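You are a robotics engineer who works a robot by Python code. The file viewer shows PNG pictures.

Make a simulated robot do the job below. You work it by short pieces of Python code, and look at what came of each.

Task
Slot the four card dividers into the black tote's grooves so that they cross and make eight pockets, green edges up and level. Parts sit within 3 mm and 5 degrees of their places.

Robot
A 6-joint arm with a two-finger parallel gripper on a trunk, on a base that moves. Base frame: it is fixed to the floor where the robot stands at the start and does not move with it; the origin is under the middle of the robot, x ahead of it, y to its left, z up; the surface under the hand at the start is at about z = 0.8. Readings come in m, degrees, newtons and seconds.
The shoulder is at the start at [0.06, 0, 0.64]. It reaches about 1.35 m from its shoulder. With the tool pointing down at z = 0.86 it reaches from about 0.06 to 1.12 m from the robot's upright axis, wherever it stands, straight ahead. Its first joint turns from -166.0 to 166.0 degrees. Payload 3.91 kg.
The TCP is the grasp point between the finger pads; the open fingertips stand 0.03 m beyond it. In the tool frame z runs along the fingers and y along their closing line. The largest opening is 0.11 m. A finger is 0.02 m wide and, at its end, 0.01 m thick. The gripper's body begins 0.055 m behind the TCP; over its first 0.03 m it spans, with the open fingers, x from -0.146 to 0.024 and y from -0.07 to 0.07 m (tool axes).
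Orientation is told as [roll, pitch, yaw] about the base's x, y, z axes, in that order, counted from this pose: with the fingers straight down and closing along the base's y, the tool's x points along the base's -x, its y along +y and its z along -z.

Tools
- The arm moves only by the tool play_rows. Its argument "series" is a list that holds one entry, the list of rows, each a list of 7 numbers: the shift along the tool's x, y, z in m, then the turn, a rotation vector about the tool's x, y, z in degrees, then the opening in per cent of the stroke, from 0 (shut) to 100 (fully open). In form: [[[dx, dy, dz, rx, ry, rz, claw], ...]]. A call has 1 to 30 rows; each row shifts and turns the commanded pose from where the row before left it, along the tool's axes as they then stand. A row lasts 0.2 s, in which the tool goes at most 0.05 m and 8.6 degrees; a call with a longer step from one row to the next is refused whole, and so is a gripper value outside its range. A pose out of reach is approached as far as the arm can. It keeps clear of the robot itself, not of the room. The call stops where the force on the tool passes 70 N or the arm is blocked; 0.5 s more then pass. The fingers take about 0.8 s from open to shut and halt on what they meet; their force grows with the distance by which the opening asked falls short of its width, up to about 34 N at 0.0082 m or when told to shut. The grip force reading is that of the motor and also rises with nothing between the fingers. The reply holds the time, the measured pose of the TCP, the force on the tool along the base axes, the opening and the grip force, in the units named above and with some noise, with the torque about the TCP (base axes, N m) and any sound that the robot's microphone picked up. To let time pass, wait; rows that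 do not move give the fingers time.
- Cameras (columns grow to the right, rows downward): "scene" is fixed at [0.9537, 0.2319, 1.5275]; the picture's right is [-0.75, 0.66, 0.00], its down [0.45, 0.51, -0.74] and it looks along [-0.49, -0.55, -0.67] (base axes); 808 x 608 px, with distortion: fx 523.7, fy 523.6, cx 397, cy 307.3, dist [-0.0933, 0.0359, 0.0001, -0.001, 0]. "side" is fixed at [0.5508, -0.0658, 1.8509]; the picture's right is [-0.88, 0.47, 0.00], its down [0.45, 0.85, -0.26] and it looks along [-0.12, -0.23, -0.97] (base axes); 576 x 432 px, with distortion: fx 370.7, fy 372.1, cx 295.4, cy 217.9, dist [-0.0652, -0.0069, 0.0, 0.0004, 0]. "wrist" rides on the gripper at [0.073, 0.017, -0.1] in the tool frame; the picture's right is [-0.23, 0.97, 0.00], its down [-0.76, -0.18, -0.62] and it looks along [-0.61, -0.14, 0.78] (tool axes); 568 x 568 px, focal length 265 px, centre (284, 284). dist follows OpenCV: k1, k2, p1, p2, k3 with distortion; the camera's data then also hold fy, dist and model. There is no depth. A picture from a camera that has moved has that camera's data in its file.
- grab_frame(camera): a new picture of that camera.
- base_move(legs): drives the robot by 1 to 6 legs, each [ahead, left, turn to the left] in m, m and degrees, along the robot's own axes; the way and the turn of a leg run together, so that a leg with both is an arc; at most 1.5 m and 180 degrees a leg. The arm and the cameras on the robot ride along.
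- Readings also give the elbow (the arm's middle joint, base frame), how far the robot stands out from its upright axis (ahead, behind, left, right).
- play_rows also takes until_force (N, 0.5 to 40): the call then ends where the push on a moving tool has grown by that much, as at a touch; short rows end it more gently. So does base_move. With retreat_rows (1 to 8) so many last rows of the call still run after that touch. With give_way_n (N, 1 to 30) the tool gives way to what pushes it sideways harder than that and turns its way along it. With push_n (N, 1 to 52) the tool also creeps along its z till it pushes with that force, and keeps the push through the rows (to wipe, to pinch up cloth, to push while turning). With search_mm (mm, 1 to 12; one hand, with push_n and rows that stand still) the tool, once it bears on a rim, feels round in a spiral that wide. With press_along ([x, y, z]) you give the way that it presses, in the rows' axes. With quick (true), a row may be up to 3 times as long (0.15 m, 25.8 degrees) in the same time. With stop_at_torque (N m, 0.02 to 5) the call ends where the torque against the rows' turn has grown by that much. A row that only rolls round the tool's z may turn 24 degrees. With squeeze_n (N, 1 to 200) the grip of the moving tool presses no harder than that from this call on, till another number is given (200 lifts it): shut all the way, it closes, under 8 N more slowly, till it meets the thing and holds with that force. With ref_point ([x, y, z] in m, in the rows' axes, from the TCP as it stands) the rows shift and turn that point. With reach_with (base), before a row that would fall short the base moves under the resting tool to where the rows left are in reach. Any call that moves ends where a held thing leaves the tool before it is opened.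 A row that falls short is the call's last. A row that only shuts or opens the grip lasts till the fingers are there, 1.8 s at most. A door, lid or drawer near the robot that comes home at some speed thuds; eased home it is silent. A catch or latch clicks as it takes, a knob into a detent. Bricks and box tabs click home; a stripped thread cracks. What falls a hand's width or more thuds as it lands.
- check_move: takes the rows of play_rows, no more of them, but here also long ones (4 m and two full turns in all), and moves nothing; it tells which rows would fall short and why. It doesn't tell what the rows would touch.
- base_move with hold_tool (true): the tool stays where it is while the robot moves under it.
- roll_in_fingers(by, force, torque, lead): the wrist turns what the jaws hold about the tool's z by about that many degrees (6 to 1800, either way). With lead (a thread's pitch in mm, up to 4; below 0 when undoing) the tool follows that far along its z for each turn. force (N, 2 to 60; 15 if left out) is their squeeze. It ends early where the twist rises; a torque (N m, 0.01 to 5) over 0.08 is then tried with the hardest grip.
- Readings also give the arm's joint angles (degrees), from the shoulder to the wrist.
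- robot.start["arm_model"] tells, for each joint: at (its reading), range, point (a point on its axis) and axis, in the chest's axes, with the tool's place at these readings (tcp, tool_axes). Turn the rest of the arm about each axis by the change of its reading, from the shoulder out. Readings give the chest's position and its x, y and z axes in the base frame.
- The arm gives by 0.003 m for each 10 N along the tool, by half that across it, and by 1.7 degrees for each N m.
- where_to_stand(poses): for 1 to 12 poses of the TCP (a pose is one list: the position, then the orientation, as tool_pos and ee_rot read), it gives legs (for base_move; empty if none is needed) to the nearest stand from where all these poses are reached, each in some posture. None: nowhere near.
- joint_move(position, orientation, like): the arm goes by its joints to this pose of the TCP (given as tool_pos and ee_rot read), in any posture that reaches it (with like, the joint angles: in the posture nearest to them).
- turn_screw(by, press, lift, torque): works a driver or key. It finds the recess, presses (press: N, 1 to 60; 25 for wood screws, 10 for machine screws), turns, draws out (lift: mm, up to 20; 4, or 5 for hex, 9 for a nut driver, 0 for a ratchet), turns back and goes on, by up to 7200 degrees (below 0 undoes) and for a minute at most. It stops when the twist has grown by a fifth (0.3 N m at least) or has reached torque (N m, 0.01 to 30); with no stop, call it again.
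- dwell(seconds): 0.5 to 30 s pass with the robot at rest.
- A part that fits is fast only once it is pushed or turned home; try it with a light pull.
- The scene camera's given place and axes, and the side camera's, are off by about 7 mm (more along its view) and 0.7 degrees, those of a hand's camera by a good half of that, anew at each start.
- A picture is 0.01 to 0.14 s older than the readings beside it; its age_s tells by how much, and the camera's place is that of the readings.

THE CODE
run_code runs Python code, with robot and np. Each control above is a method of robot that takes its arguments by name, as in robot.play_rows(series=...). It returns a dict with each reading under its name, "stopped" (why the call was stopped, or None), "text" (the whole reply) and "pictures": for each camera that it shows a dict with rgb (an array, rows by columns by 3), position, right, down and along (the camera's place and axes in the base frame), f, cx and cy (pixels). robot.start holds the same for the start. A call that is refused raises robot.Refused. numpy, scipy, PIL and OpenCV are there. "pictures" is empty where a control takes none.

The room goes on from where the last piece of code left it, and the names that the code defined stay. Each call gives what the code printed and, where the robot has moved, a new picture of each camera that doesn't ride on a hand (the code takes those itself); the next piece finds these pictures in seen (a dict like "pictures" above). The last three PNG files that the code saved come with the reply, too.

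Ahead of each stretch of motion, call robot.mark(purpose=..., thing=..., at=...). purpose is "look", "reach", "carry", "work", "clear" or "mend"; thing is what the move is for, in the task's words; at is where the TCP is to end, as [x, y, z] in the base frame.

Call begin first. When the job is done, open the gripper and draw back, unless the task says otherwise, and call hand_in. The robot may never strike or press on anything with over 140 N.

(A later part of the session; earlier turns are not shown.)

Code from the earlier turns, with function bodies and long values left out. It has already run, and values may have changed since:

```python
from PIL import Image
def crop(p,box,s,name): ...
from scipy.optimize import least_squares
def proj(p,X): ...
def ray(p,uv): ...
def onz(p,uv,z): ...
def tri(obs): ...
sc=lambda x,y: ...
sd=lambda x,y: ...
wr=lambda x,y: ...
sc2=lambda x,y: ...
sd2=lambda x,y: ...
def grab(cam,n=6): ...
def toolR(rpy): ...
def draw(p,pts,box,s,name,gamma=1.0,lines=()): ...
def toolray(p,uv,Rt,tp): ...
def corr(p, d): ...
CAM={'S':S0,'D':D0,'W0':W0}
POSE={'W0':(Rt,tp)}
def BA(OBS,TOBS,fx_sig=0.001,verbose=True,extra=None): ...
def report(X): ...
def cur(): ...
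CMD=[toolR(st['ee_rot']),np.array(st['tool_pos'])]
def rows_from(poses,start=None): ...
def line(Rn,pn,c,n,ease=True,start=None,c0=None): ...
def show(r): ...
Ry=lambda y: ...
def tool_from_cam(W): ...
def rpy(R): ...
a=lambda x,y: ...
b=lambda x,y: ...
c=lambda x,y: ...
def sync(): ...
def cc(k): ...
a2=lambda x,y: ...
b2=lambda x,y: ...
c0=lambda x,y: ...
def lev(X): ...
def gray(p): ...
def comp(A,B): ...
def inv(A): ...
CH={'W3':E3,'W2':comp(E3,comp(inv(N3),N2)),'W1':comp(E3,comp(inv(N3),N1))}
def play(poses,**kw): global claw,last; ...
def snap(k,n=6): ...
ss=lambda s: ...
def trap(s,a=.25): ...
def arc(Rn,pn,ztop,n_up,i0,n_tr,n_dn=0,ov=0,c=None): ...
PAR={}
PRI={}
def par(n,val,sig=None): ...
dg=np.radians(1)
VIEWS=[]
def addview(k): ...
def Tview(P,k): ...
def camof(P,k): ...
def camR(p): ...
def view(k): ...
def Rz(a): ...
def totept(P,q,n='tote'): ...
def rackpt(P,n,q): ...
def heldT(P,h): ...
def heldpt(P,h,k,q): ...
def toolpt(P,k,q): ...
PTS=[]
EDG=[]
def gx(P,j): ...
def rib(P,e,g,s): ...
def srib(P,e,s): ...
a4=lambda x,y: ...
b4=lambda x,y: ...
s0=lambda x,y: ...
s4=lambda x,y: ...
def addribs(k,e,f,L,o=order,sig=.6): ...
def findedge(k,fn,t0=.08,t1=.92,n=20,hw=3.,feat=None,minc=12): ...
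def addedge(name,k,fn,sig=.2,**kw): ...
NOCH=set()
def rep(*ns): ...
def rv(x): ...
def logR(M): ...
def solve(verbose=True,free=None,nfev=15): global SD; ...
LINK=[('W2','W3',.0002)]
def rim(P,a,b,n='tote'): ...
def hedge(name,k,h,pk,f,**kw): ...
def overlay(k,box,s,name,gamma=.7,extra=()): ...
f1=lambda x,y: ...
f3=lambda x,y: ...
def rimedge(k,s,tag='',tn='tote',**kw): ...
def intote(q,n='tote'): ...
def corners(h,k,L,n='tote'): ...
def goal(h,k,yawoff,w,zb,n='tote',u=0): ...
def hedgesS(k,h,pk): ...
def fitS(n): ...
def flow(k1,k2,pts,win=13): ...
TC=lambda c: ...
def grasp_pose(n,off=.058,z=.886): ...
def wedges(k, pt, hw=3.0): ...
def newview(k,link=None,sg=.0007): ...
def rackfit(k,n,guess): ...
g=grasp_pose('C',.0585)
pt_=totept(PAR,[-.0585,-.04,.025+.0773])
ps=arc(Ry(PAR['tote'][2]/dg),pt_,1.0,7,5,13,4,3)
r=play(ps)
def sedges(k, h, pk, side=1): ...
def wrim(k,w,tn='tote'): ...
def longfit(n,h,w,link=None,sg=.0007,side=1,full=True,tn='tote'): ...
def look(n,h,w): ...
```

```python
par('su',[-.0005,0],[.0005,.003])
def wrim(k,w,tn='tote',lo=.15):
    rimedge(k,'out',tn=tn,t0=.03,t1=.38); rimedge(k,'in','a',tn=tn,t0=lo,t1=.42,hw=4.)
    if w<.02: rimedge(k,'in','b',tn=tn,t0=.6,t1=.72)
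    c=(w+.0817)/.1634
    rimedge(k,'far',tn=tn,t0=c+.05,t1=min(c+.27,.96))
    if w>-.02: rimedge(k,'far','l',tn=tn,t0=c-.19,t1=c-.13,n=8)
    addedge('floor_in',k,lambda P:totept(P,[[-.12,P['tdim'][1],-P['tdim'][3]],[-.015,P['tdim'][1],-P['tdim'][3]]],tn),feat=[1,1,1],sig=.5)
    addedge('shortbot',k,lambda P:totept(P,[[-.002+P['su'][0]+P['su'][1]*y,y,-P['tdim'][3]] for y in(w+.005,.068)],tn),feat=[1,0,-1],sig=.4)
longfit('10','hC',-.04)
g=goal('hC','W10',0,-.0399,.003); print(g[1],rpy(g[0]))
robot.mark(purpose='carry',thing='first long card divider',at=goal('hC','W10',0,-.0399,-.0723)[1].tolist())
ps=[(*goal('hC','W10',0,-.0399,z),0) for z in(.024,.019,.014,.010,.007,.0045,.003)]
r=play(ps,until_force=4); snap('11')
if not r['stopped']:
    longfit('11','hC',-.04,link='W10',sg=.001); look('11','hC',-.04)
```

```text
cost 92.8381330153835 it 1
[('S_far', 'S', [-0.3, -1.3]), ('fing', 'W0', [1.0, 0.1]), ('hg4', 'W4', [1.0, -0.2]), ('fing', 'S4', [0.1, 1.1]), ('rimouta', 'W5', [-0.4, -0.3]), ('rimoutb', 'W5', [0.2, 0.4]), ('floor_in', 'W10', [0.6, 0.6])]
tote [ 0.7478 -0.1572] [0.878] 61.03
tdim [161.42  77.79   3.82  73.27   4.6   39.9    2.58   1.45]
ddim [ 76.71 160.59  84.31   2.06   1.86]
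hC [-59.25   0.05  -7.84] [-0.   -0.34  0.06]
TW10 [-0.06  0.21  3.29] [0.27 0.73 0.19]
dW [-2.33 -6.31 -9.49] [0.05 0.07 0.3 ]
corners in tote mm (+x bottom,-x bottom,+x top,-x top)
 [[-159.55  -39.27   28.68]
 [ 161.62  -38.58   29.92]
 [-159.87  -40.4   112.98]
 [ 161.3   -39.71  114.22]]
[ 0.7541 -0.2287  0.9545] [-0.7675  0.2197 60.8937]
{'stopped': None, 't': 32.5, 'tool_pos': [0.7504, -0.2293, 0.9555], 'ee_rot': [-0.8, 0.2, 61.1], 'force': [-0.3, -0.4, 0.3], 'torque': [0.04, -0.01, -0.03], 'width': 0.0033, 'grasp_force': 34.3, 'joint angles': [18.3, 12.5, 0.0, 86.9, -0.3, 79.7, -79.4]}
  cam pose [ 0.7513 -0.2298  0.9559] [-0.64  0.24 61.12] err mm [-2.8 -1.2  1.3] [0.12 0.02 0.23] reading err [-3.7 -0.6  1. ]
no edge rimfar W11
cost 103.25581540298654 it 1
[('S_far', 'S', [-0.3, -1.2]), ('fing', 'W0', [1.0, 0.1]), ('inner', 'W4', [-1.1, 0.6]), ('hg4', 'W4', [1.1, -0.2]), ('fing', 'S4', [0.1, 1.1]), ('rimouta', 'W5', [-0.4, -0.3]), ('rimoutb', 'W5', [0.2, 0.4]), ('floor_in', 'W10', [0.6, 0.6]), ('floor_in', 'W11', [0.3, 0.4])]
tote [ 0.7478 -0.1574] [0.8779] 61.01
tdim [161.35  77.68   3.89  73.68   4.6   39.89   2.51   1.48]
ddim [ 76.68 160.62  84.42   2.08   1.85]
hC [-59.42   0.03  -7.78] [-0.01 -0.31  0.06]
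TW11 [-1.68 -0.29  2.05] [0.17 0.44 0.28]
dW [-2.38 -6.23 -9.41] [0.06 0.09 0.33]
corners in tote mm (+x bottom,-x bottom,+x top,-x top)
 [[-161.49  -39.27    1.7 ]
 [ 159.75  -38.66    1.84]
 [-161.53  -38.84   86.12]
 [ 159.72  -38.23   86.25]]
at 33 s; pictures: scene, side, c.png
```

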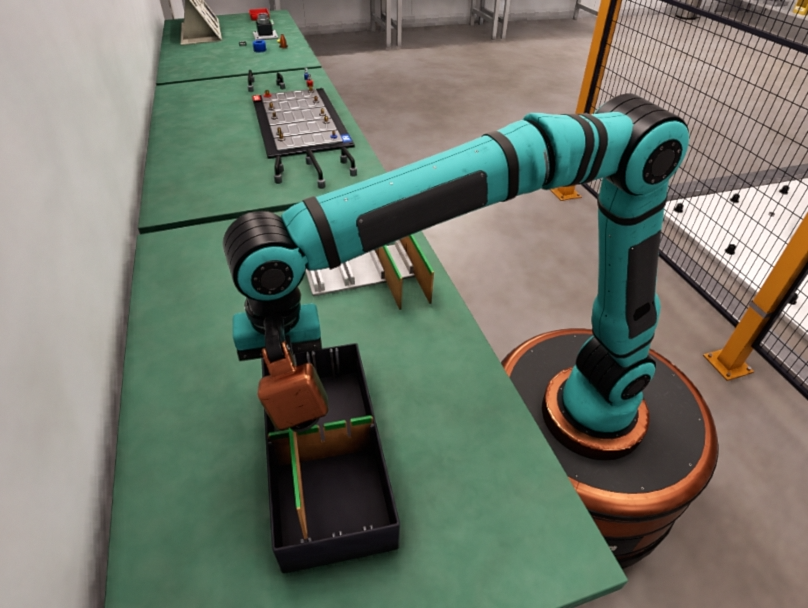

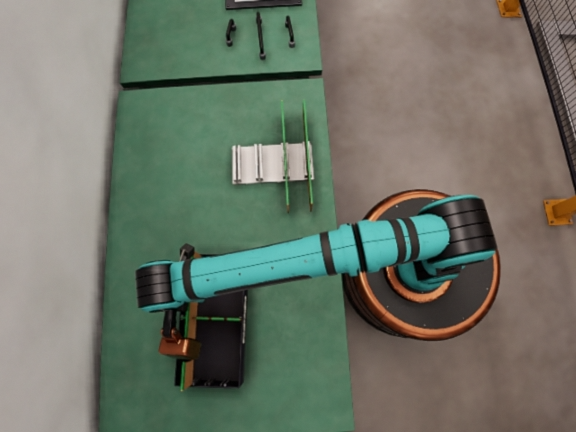

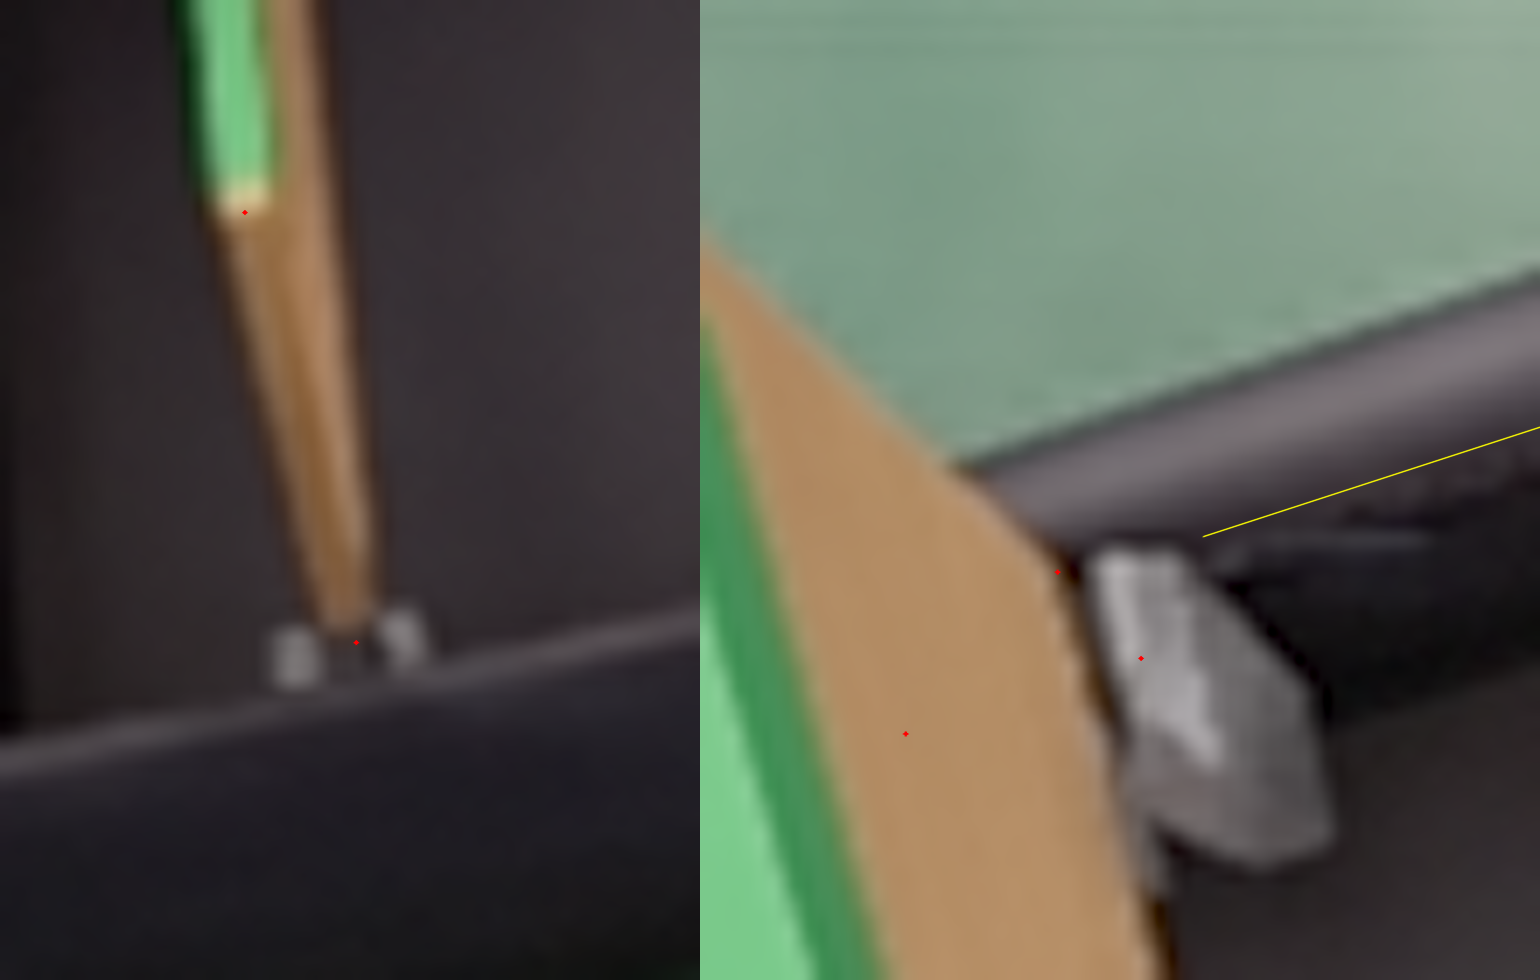

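```python
def insert(h,k,w,z0,u=0,tn='tote',f=5):
    zs=[z0,z0-.001,z0-.0025,-.003,-.005,-.0075,-.011]+list(np.linspace(-.015,-.066,12))+list(np.arange(-.068,-.0795,-.0015))
    ps=[(*goal(h,k,0,w,z,tn,u),0) for z in zs]; print(len(ps),np.round(rows_from(ps)[0],4))
    return play(ps,until_force=f)
robot.mark(purpose='work',thing='first long card divider',at=goal('hC','W11',0,-.04,-.0723)[1].tolist())
r=insert('hC','W11',-.0401,.0017,u=.0001); snap('12')
draw(CAM['W12'],[],(0,0,568,380),2.5,'a.png',0.7)
draw(CAM['S12'],[],(220,330,420,590),5,'c.png',0.7)
```

```text
27 [-0.001  -0.0014  0.0001 -0.2936  0.0243  0.1076  0.    ]
{'stopped': "stopped in row 25: the force on the tool changed by as much as was asked; the commanded pose now lies on the row's line, as far along as the tool got", 't': 38.1, 'tool_pos': [0.7544, -0.2297, 0.8838], 'ee_rot': [0.0, 0.2, 61.0], 'force': [-1.1, 0.3, 2.0], 'torque': [-0.07, 0.04, 0.0], 'width': 0.0033, 'grasp_force': 34.0, 'joint angles': [18.2, 14.1, 0.0, 92.5, -0.2, 73.2, -79.3]}
["stopped in row 25: the force on the tool changed by as much as was asked; the commanded pose now lies on the row's line, as far along as the tool got"]
  cam pose [ 0.7566 -0.2287  0.8844] [-0.05  0.25 61.19] err mm [ 0.8 -0.2 10.1] [0.43 0.   0.4 ] reading err [-1.5 -1.2  9.5]
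STOPPED: CMD needs setting
at 38 s; pictures: scene, side, a.png, c.png
```

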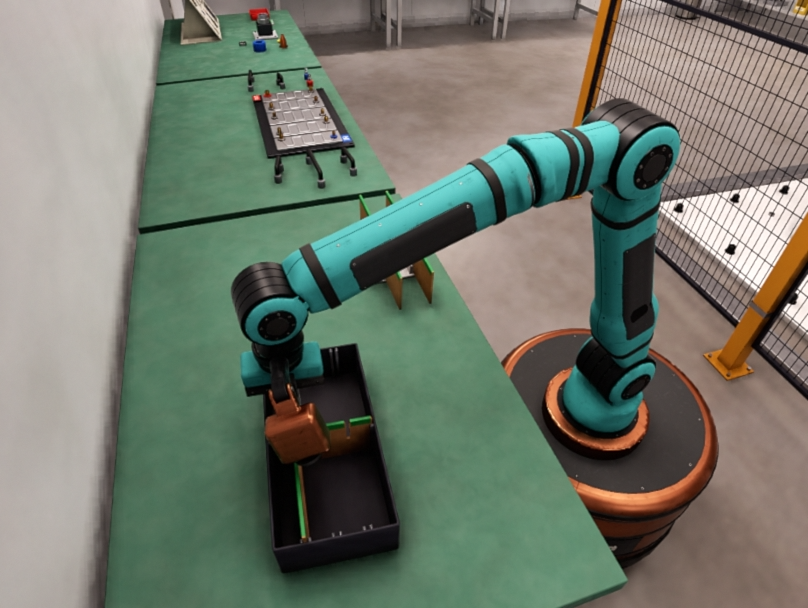

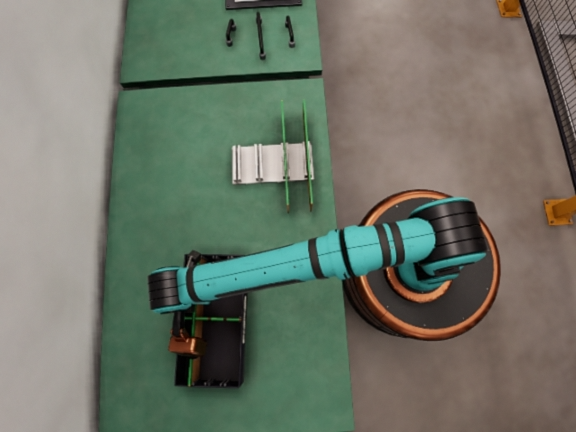

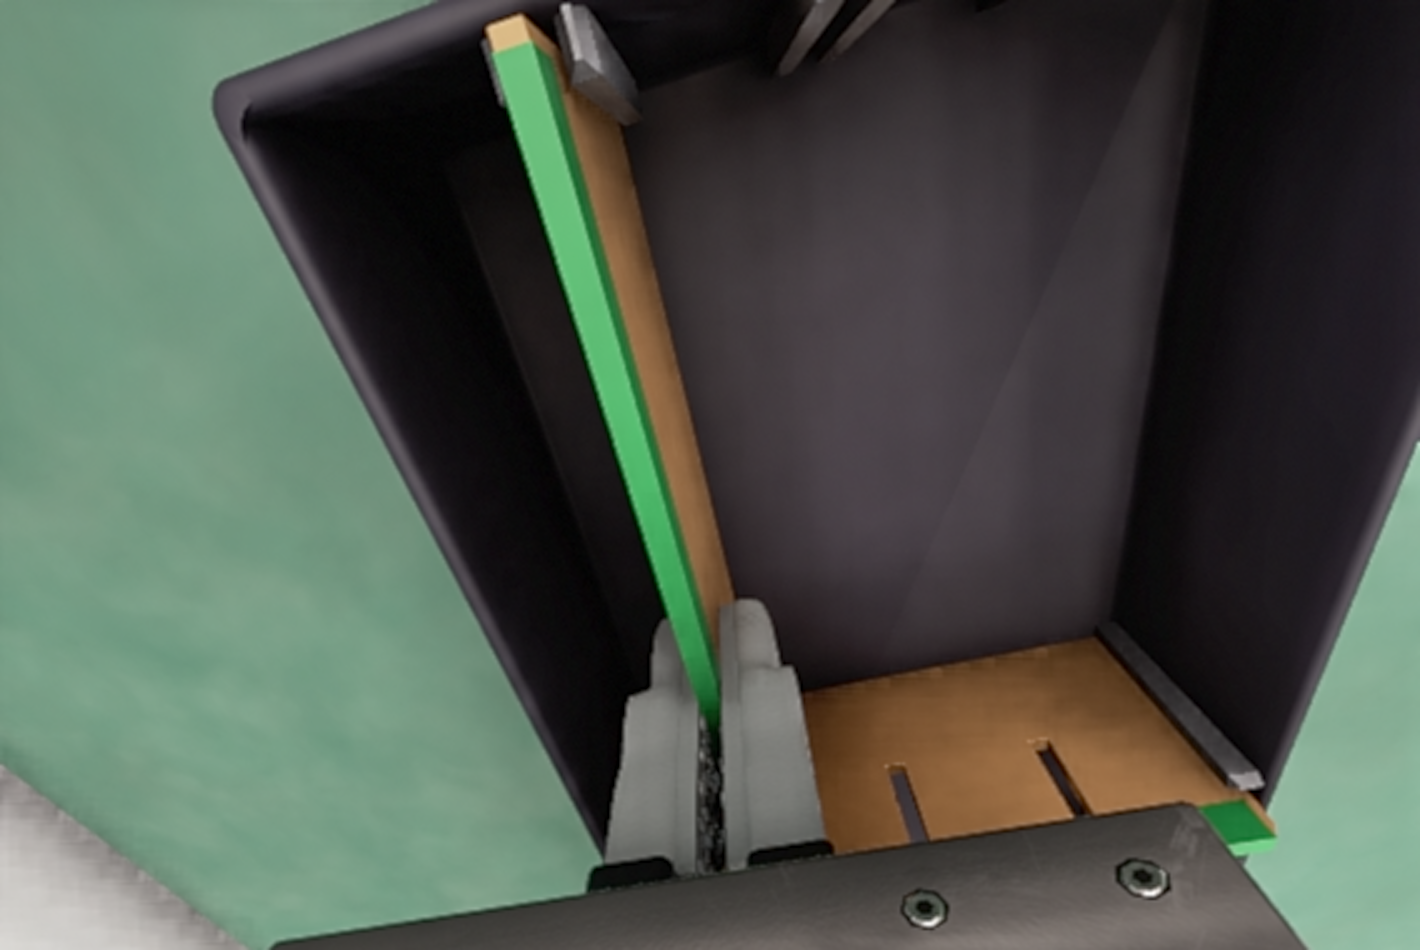

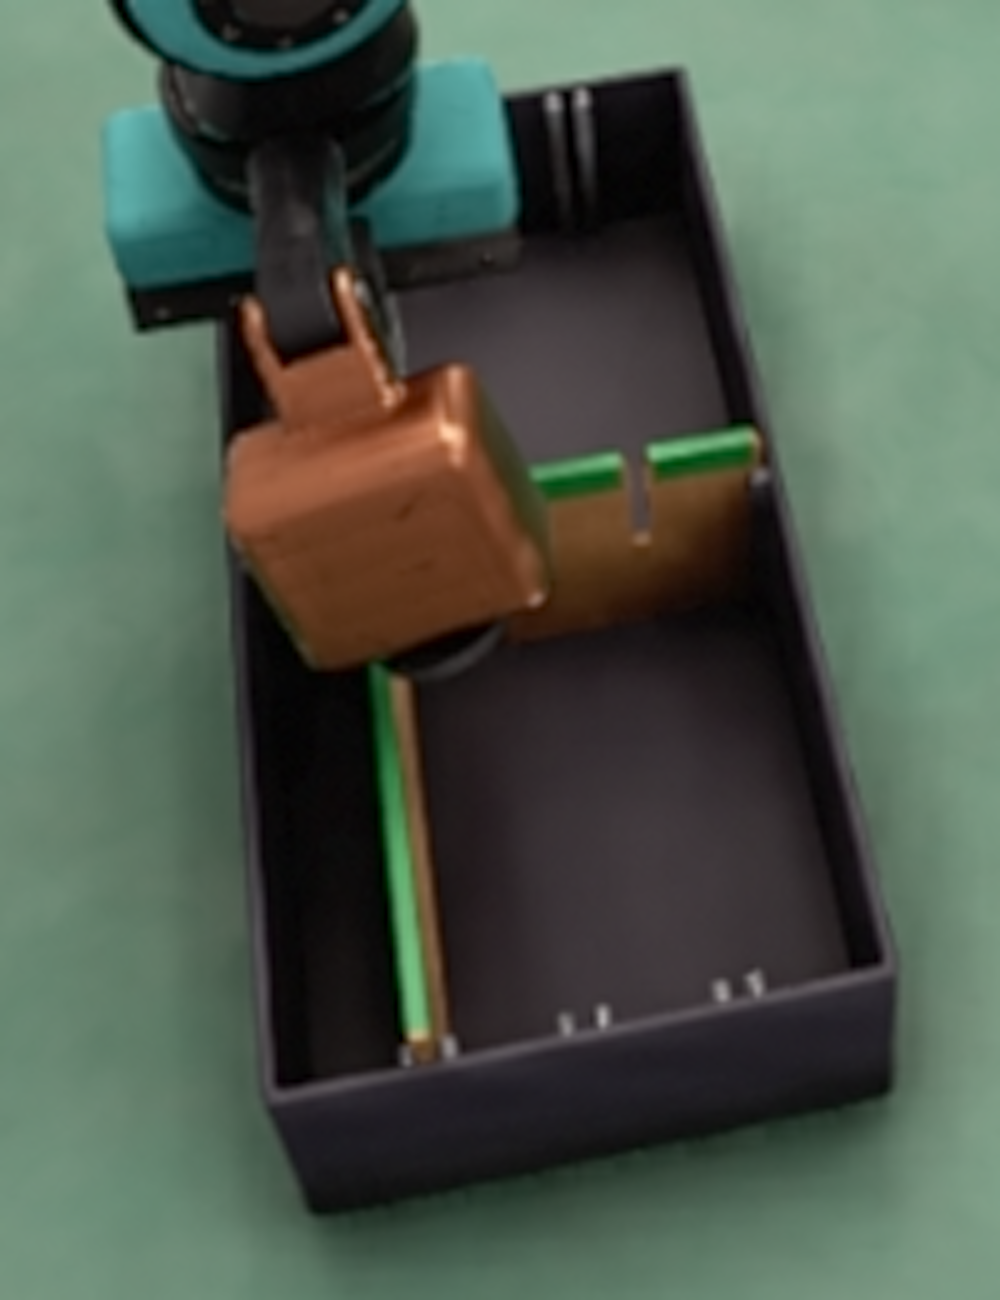

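```python
print(flow('S','S12',TC('S')),flow('D','D12',TC('D')))
par('fo',[0,0],[.001,.001])
def wrim(k,w,tn='tote',lo=.15):
    rimedge(k,'out',tn=tn,t0=.03,t1=.38); rimedge(k,'in','a',tn=tn,t0=lo,t1=.42,hw=4.)
    if w<.02: rimedge(k,'in','b',tn=tn,t0=.6,t1=.72)
    c=(w+.0817)/.1634
    rimedge(k,'far',tn=tn,t0=c+.05,t1=min(c+.27,.96),hw=4.)
    if w>-.02: rimedge(k,'far','l',tn=tn,t0=c-.21,t1=c-.15,n=8)
    wfloor(k,w,tn)
def wfloor(k,w,tn):
    addedge('floor_in',k,lambda P:totept(P,[[u,P['tdim'][1]+P['fo'][0],-P['tdim'][3]] for u in(-.12,-.015)],tn),feat=[1,1,1],sig=.5)
    addedge('shortbot',k,lambda P:totept(P,[[-.002+P['su'][0]+P['fo'][1]+P['su'][1]*y,y,-P['tdim'][3]] for y in(w+.005,.068)],tn),feat=[1,0,-1],sig=.8)
wfloor('W10',-.04,'tote');wfloor('W11',-.04,'tote')
PRI['tdim'][0][3]=.0723;PRI['tdim'][1][3]=.0004
solve(); rep('tote','tdim','ddim','fo','su')
L=PAR['ddim'][1]
for dz in(.012,.015): print(dz,(proj(view('S12'),totept(PAR,[L,-.0405,dz]))[0]-[220,330])*5)
u=proj(view('S12'),totept(PAR,[[L,-.0405,.012],[L,-.0405,.015]]))
draw(CAM['S12'],u,(285,515,335,555),20,'c.png',0.7)
```

```text
[[-8.01 -3.32  0.52]
 [-0.36 -0.06  1.  ]
 [-0.08 -0.09  1.  ]
 [ 0.08  0.29  0.99]] [[-1.16 -0.51  0.95]
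 [  nan   nan   nan]
 [-0.14 -0.04  1.  ]
 [ 0.01 -0.01  1.  ]]
cost 96.83308529399739 it 1
[('S_far', 'S', [-0.2, -1.2]), ('fing', 'W0', [1.0, 0.1]), ('hg4', 'W4', [1.1, -0.2]), ('fing', 'S4', [0.1, 1.1]), ('rimouta', 'W5', [-0.4, -0.3]), ('rimoutb', 'W5', [0.2, 0.4])]
tote [ 0.7478 -0.1574] [0.8779] 61.01
tdim [161.5   77.88   3.69  72.34   4.6   39.9    2.65   1.5 ]
ddim [ 76.68 160.65  84.34   2.09   1.84]
fo [-1.26  0.33]
su [-0.42  0.16]
0.012 [ 420.5746 1037.4897]
0.015 [ 419.1554 1032.4384]
at 38 s; pictures: c.png
```

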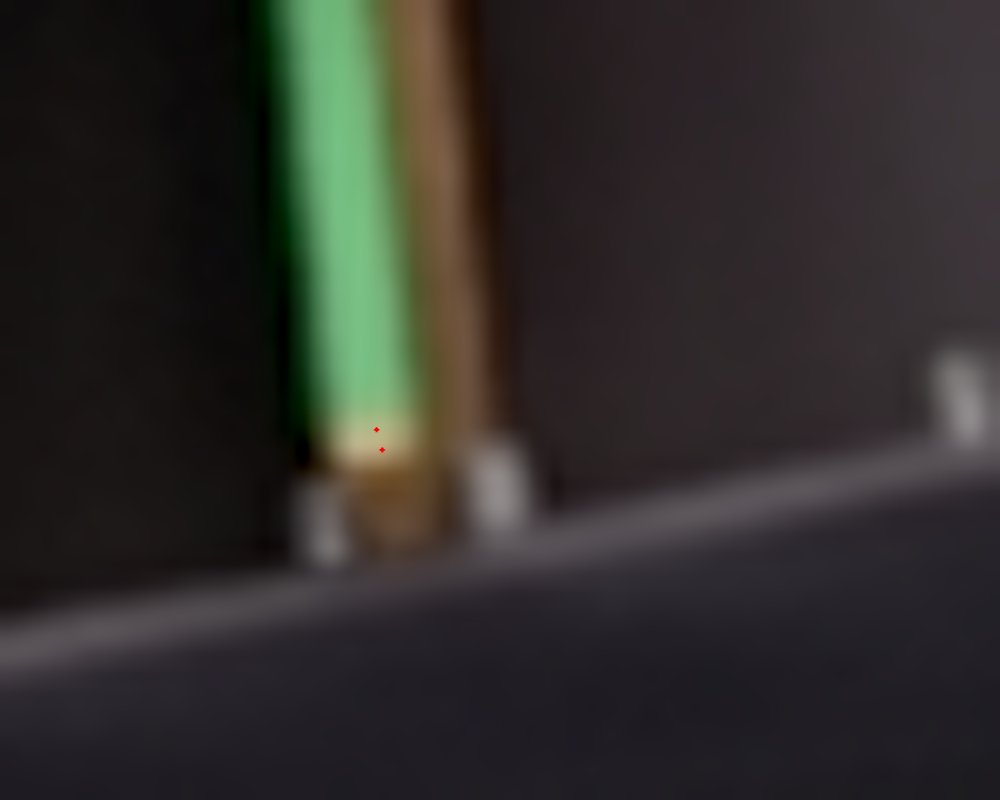

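```python
def seatfit(n,h,w,prev,tn='tote'):
    k='W'+n; g=goal(h,prev,0,w,-.0715,tn); CH[k]=(g[0].copy(),g[1].copy()); newview(k); PAR['T'+k][:]=PAR['T'+prev]
    n0=len(EDG)
    for it in range(2):
        rimedge(k,'out',tn=tn,t0=.03,t1=.4,hw=5.); rimedge(k,'in','a',tn=tn,t0=.3,t1=.46,hw=5.); wfloor(k,w,tn)
        c=(w+.0817)/.1634; rimedge(k,'far','l',tn=tn,t0=max(c-.24,.03),t1=c-.11,hw=6.)
        solve(False,free=['T'+k])
    rep('T'+k); corners(h,k,PAR['ddim'][1],tn); T=Tview(PAR,k)
    EDG[:]=[e for e in EDG if e[1]!=k]; VIEWS.remove(k); del PAR['T'+k]
    return T
CMD[:]=seatfit('12','hC',-.04,'W11'); R,p=CMD; print(p,rpy(R))
assert p[2]<.8845
robot.mark(purpose='clear',thing='first long card divider',at=p.tolist())
r=play([(R,p,18)])
g=grasp_pose('B',.0585)
ps=arc(g[0],g[1],.965,5,3,15,6,2,c=26)
print(np.array([q[1] for q in ps])[[2,3,4,5,-7,-6,-5,-4,-3]]); print(robot.check_move(series=[rows_from(ps)])['text'])
robot.mark(purpose='reach',thing='second long card divider',at=g[1].tolist())
r=play(ps); snap('13')
draw(CAM['W13'],[],(134,0,434,380),3,'a.png',0.8)
draw(CAM['S13'],[],(240,330,420,590),5,'c.png',0.7)
```

```text
TW12 [-0.89  0.79  3.24] [0.27 0.3  0.32]
corners in tote mm (+x bottom,-x bottom,+x top,-x top)
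 [[-159.13  -40.36  -70.69]
 [ 162.16  -40.01  -70.15]
 [-159.27  -40.44   13.65]
 [ 162.02  -40.1    14.19]]
[ 0.7551 -0.2277  0.8845] [ 0.0468  0.2639 61.1312]
Traceback (most recent call last):
  File "code34", line 13, in <module>
    assert p[2]<.8845
           ^^^^^^^^^^
AssertionError
at 38 s; pictures: none, as the robot has not moved
```

```python
CMD[1]=CMD[1]+[-.0003,-.0006,-.0008]; R,p=CMD
robot.mark(purpose='clear',thing='first long card divider',at=p.tolist())
r=play([(R,p,18)]); snap('12b')
g=grasp_pose('B',.0585)
ps=arc(g[0],g[1],.965,5,3,15,6,2,c=26)
print(np.array([q[1] for q in ps])[[2,3,4,5,-7,-6,-5,-4,-3]]); print(robot.check_move(series=[rows_from(ps)])['text'])
robot.mark(purpose='reach',thing='second long card divider',at=g[1].tolist())
r=play(ps); snap('13')
draw(CAM['W13'],[],(134,0,434,380),3,'a.png',0.8)
draw(CAM['S13'],[],(240,330,420,590),5,'c.png',0.7)
Image.fromarray(np.hstack([draw(CAM[k],[],(170,0,330,360),4,None,0.7) for k in('W12','W12b')])).save('b.png')
```

```text
{'stopped': None, 't': 38.7, 'tool_pos': [0.7547, -0.2305, 0.8821], 'ee_rot': [0.0, 0.2, 61.0], 'force': [0.1, -0.4, 0.1], 'mean force': [0.12, 0.7, 0.63], 'torque': [0.02, -0.01, -0.02], 'width': 0.0201, 'grasp_force': 0.0, 'joint angles': [18.3, 14.1, 0.0, 92.5, -0.2, 73.2, -79.4]}
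['mean force: [0.12, 0.7, 0.63]']
  cam pose [ 0.7545 -0.2302  0.8822] [ 0.09  0.18 61.29] err mm [-0.3 -1.9 -1.5] [ 0.04 -0.08  0.15] reading err [-0.1 -2.2 -1.6]
[[ 0.7548 -0.2283  0.9364]
 [ 0.7499 -0.2319  0.9565]
 [ 0.7353 -0.2425  0.965 ]
 [ 0.711  -0.2603  0.965 ]
 [ 0.364  -0.5138  0.965 ]
 [ 0.3494 -0.5245  0.9591]
 [ 0.3446 -0.528   0.9445]
 [ 0.3446 -0.528   0.9255]
 [ 0.3446 -0.528   0.9065]]
every row is in reach
{'stopped': None, 't': 43.6, 'tool_pos': [0.3436, -0.5274, 0.8843], 'ee_rot': [-0.2, 0.0, 65.0], 'force': [1.1, -0.3, 0.0], 'torque': [-0.02, -0.02, -0.01], 'width': 0.0291, 'grasp_force': 0.1, 'joint angles': [61.9, 1.7, 0.0, 107.8, 0.3, 70.1, -127.0]}
  cam pose [ 0.3451 -0.5277  0.8843] [-0.38 -0.03 65.11] err mm [ 0.5  0.3 -1.7] [-0.38 -0.03 -0.33] reading err [-1.   0.6 -1.7]
at 44 s; pictures: scene, side, a.png, c.png, b.png
```

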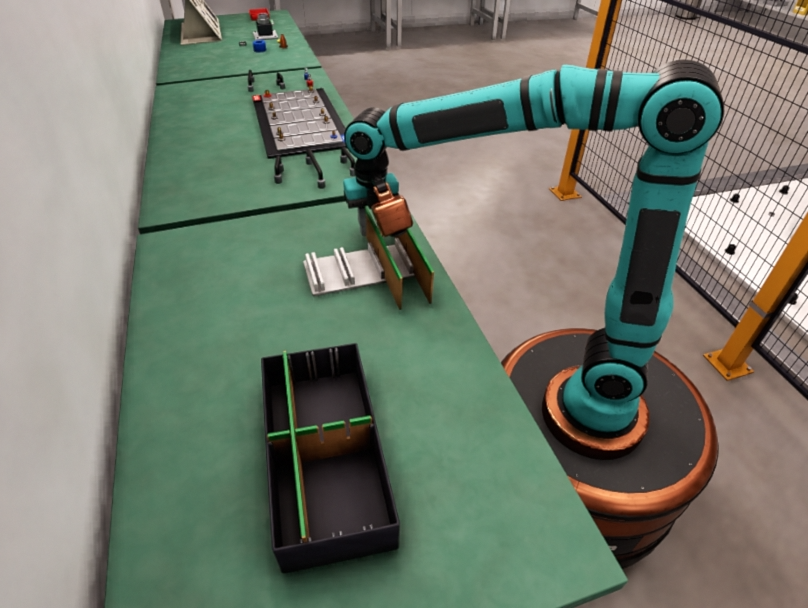

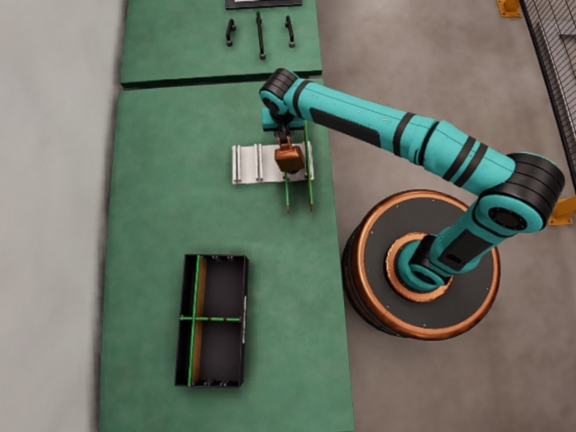

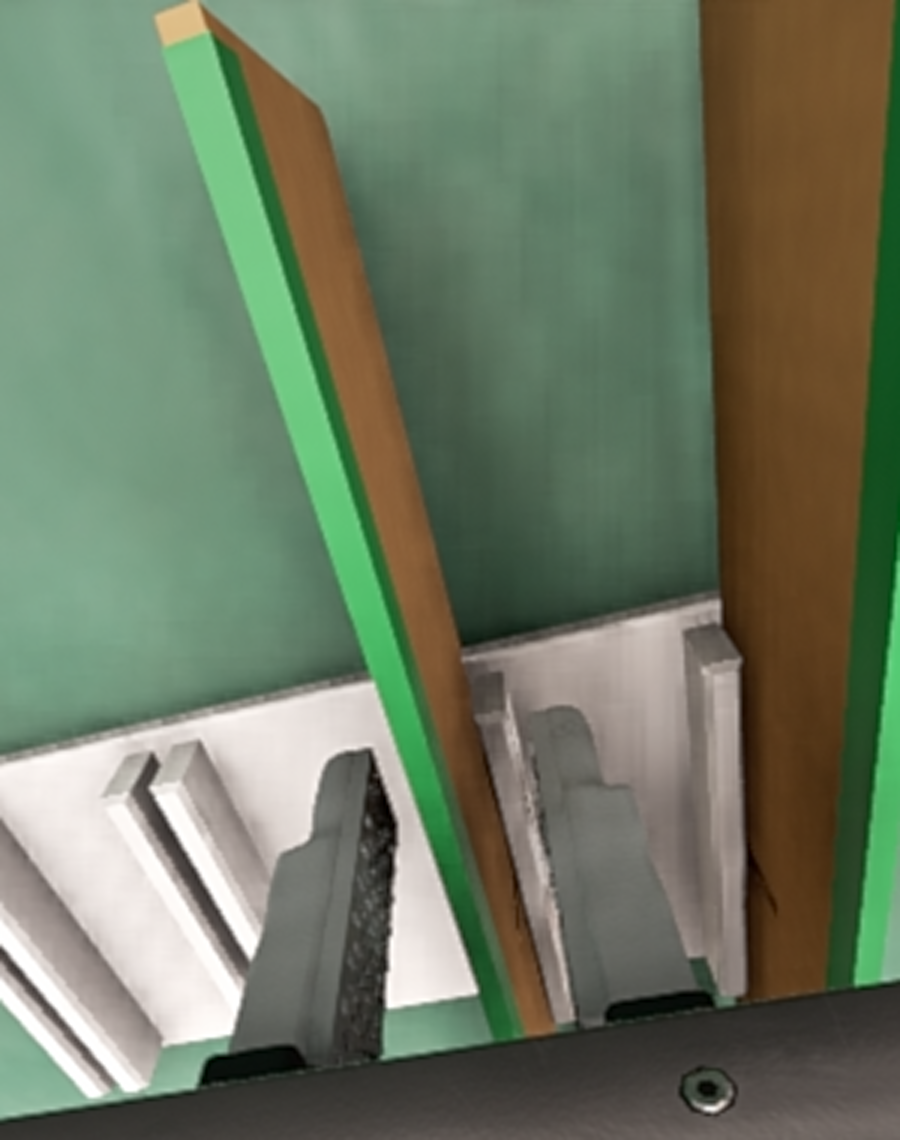

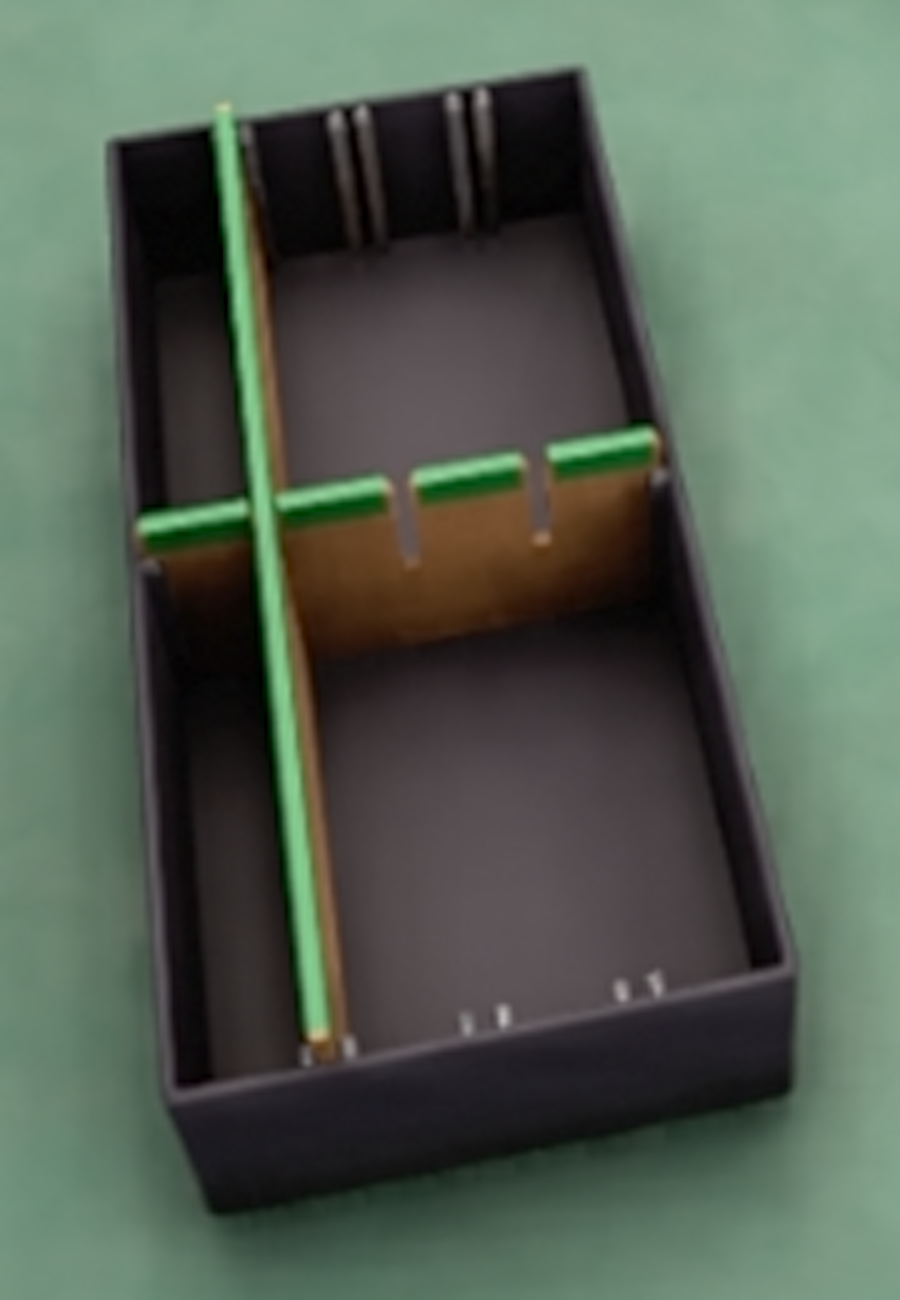

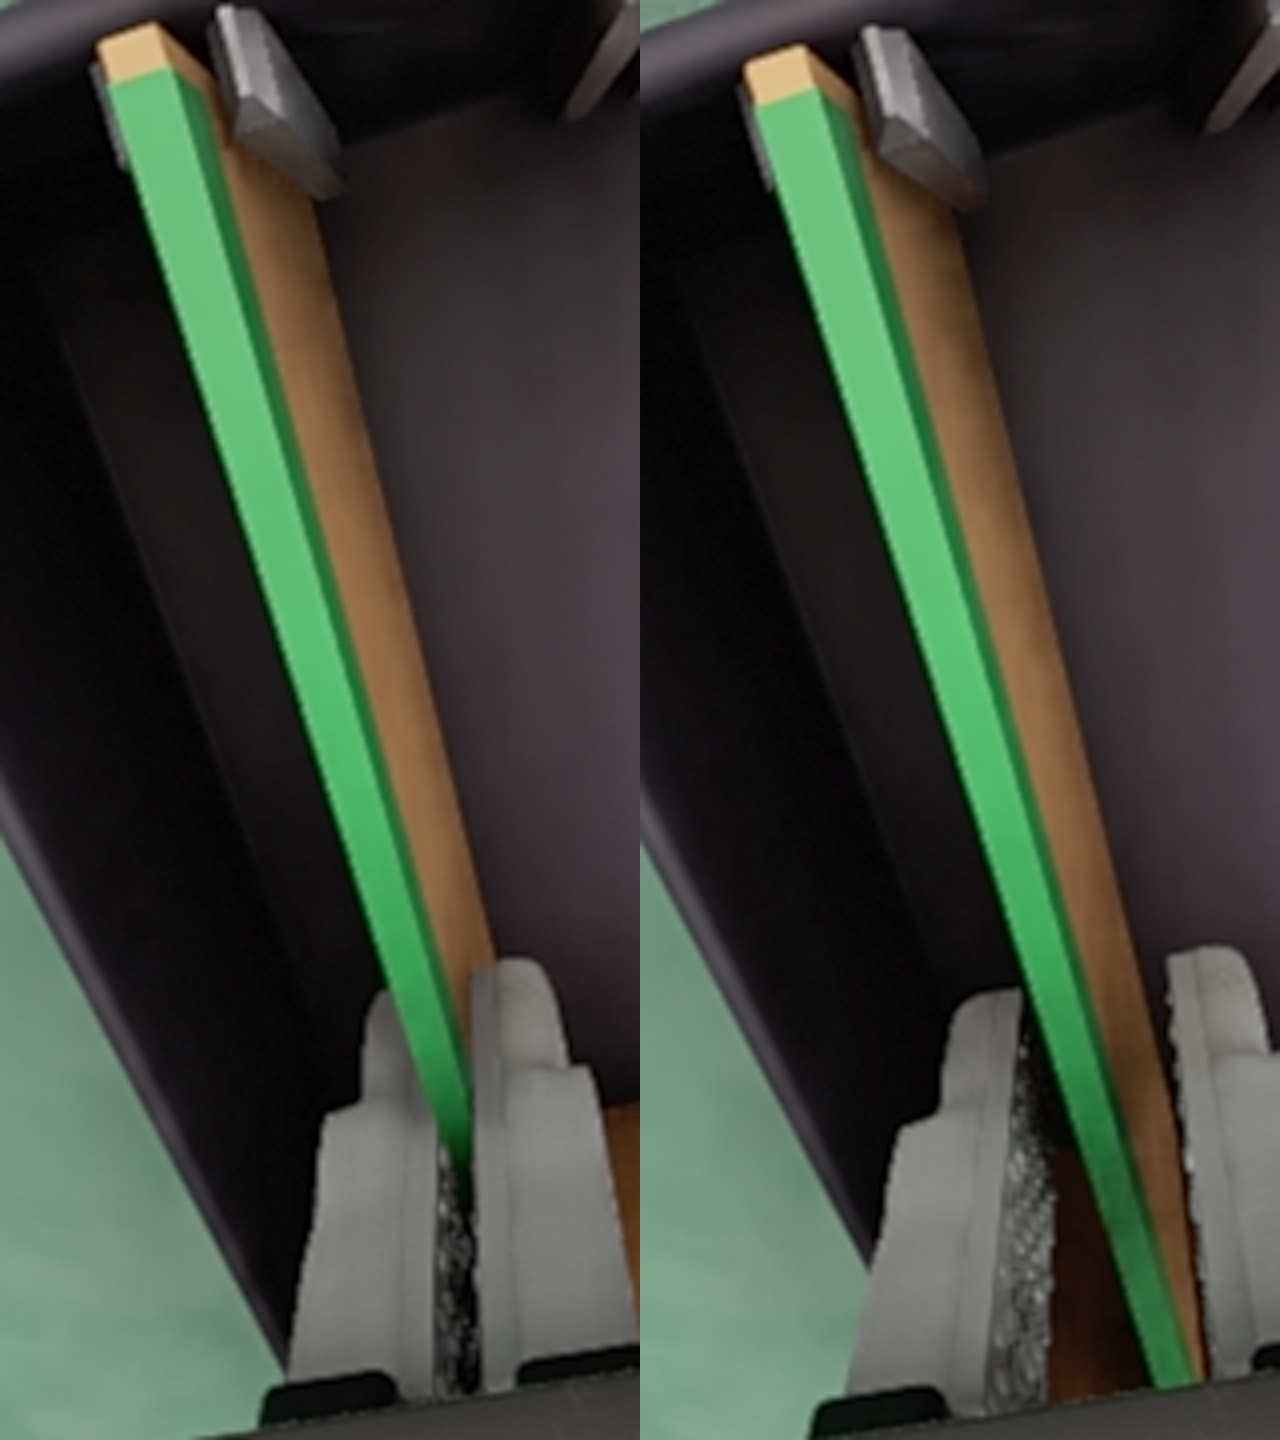

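```python
def toteupd(n,name,use=None):
    C4=[(-1,-1),(-1,1),(1,1),(1,-1)]; F={c:flow(c,c+n,TC(c)) for c in'SD'}; print(F)
    def rs(d):
        P=dict(PAR);P['t2']=PAR['tote']+np.r_[d,0]; o=[]
        for c in'SD':
            ok=F[c][:,2]>.985; o.append((proj(view(c),[rim(P,a,a,'t2')[0] for a in C4])-TC(c)-F[c][:,:2])[ok].ravel())
        return np.concatenate(o)
    d=least_squares(rs,np.zeros(3),x_scale=.001).x; print('tote shift',d[:2]*1000,d[2]/dg)
    par(name,PAR['tote'][:3]+d,[.0003,.0003,.06*dg])
toteupd('13','tote2')
rackfit('W13','B',[(134+188/3,40/3),(134+322/3,107/3)])
overlay('W13',(164,0,334,250),4,'a.png')
```

```text
{'S': array([[-0.34,  0.09,  1.  ],
       [-0.38, -0.05,  1.  ],
       [-0.11, -0.13,  1.  ],
       [-0.02,  0.16,  1.  ]]), 'D': array([[-0.1 ,  0.05,  1.  ],
       [-0.28, -0.09,  1.  ],
       [-0.18, -0.01,  1.  ],
       [ 0.01, -0.04,  1.  ]])}
tote shift [ 0.2821 -0.1915] 0.08532984400998214
cost 100.04993090103414 it 1
[('S_far', 'S', [-0.2, -1.2]), ('fing', 'W0', [1.0, 0.1]), ('hg4', 'W4', [1.1, -0.2]), ('fing', 'S4', [0.1, 1.1]), ('rimouta', 'W5', [-0.4, -0.3]), ('rimoutb', 'W5', [0.2, 0.4])]
card in tool mm
 [[ 102.55   -1.38   -7.98]
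 [  -0.12   -0.27   11.86]
 [-218.73    1.92   -8.49]
 [ 102.42   -1.14   76.36]]
TW13 [-0.1   0.48 -1.3 ] [-0.19 -0.2  -0.59]
at 44 s; pictures: a.png
```

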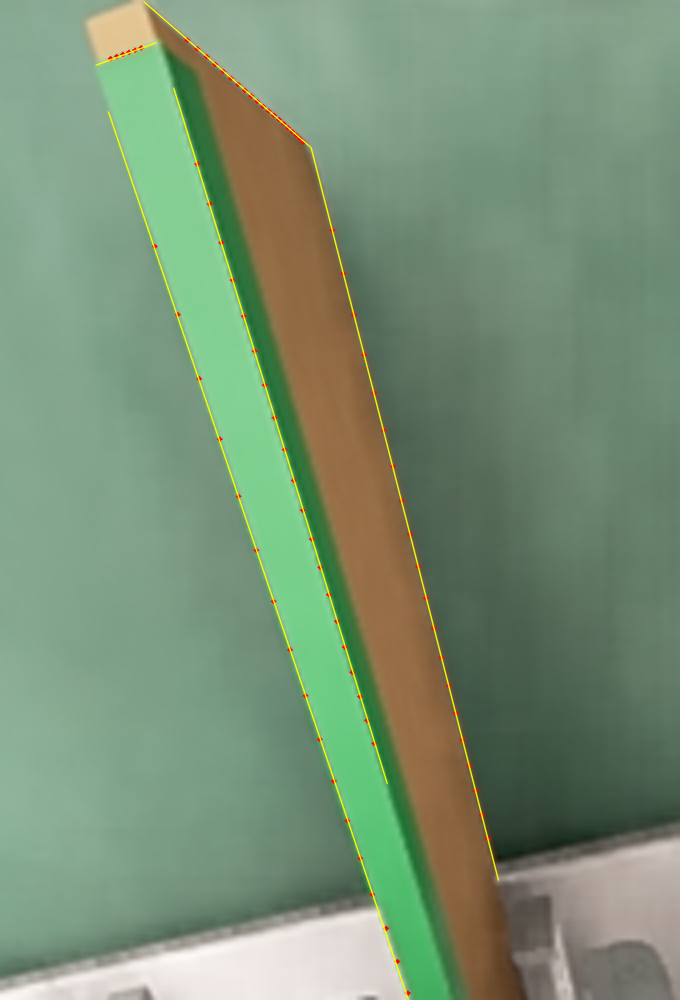

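```python
CMD[:]=Tview(PAR,'W13')
g=grasp_pose('B',.059,.885)
robot.mark(purpose='reach',thing='second long card divider',at=g[1].tolist())
r=play([(g[0],g[1],14),(g[0],g[1],0)]); snap('14')
assert 0.002<r['width']<0.005
par('hB',[-.059,0,-.008,0,0,0],[.005,.0002,.005,.15*dg,1*dg,.15*dg])
pt_=totept(PAR,[-.059,0,.024+.0763],'tote2')
ps=arc(Ry(PAR['tote2'][2]/dg),pt_,1.0,7,5,15,4,3)
robot.mark(purpose='carry',thing='second long card divider',at=[pt_[0],pt_[1],.882])
r=play(ps); snap('15')
draw(CAM['W15'],[],(0,0,568,380),2.5,'a.png',0.7)
draw(CAM['S15'],[],(220,330,420,590),5,'c.png',0.7)
```

```text
{'stopped': None, 't': 44.2, 'tool_pos': [0.3427, -0.5288, 0.8843], 'ee_rot': [-0.2, 0.0, 65.5], 'force': [0.2, -0.2, -0.5], 'torque': [-0.02, 0.04, 0.01], 'width': 0.0032, 'grasp_force': 34.3, 'joint angles': [62.0, 1.8, 0.0, 107.8, 0.2, 70.1, -127.6]}
  cam pose [ 0.3432 -0.5278  0.884 ] [-0.28 -0.11 65.62] err mm [-1.1  0.7 -1. ] [-0.28 -0.11  0.18] reading err [-1.7 -0.3 -0.7]
{'stopped': None, 't': 48.9, 'tool_pos': [0.716, -0.2061, 0.9772], 'ee_rot': [0.3, 0.0, 61.2], 'force': [-0.3, 0.6, 0.2], 'torque': [-0.02, 0.02, -0.06], 'width': 0.0032, 'grasp_force': 33.7, 'joint angles': [17.4, 8.7, 0.0, 89.5, 0.0, 81.7, -78.7]}
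  cam pose [ 0.7177 -0.2055  0.9783] [ 0.11 -0.03 61.4 ] err mm [-1.9  3.8  0.1] [ 0.11 -0.03  0.3 ] reading err [-3.6  3.2 -1. ]
at 49 s; pictures: scene, side, a.png, c.png
```

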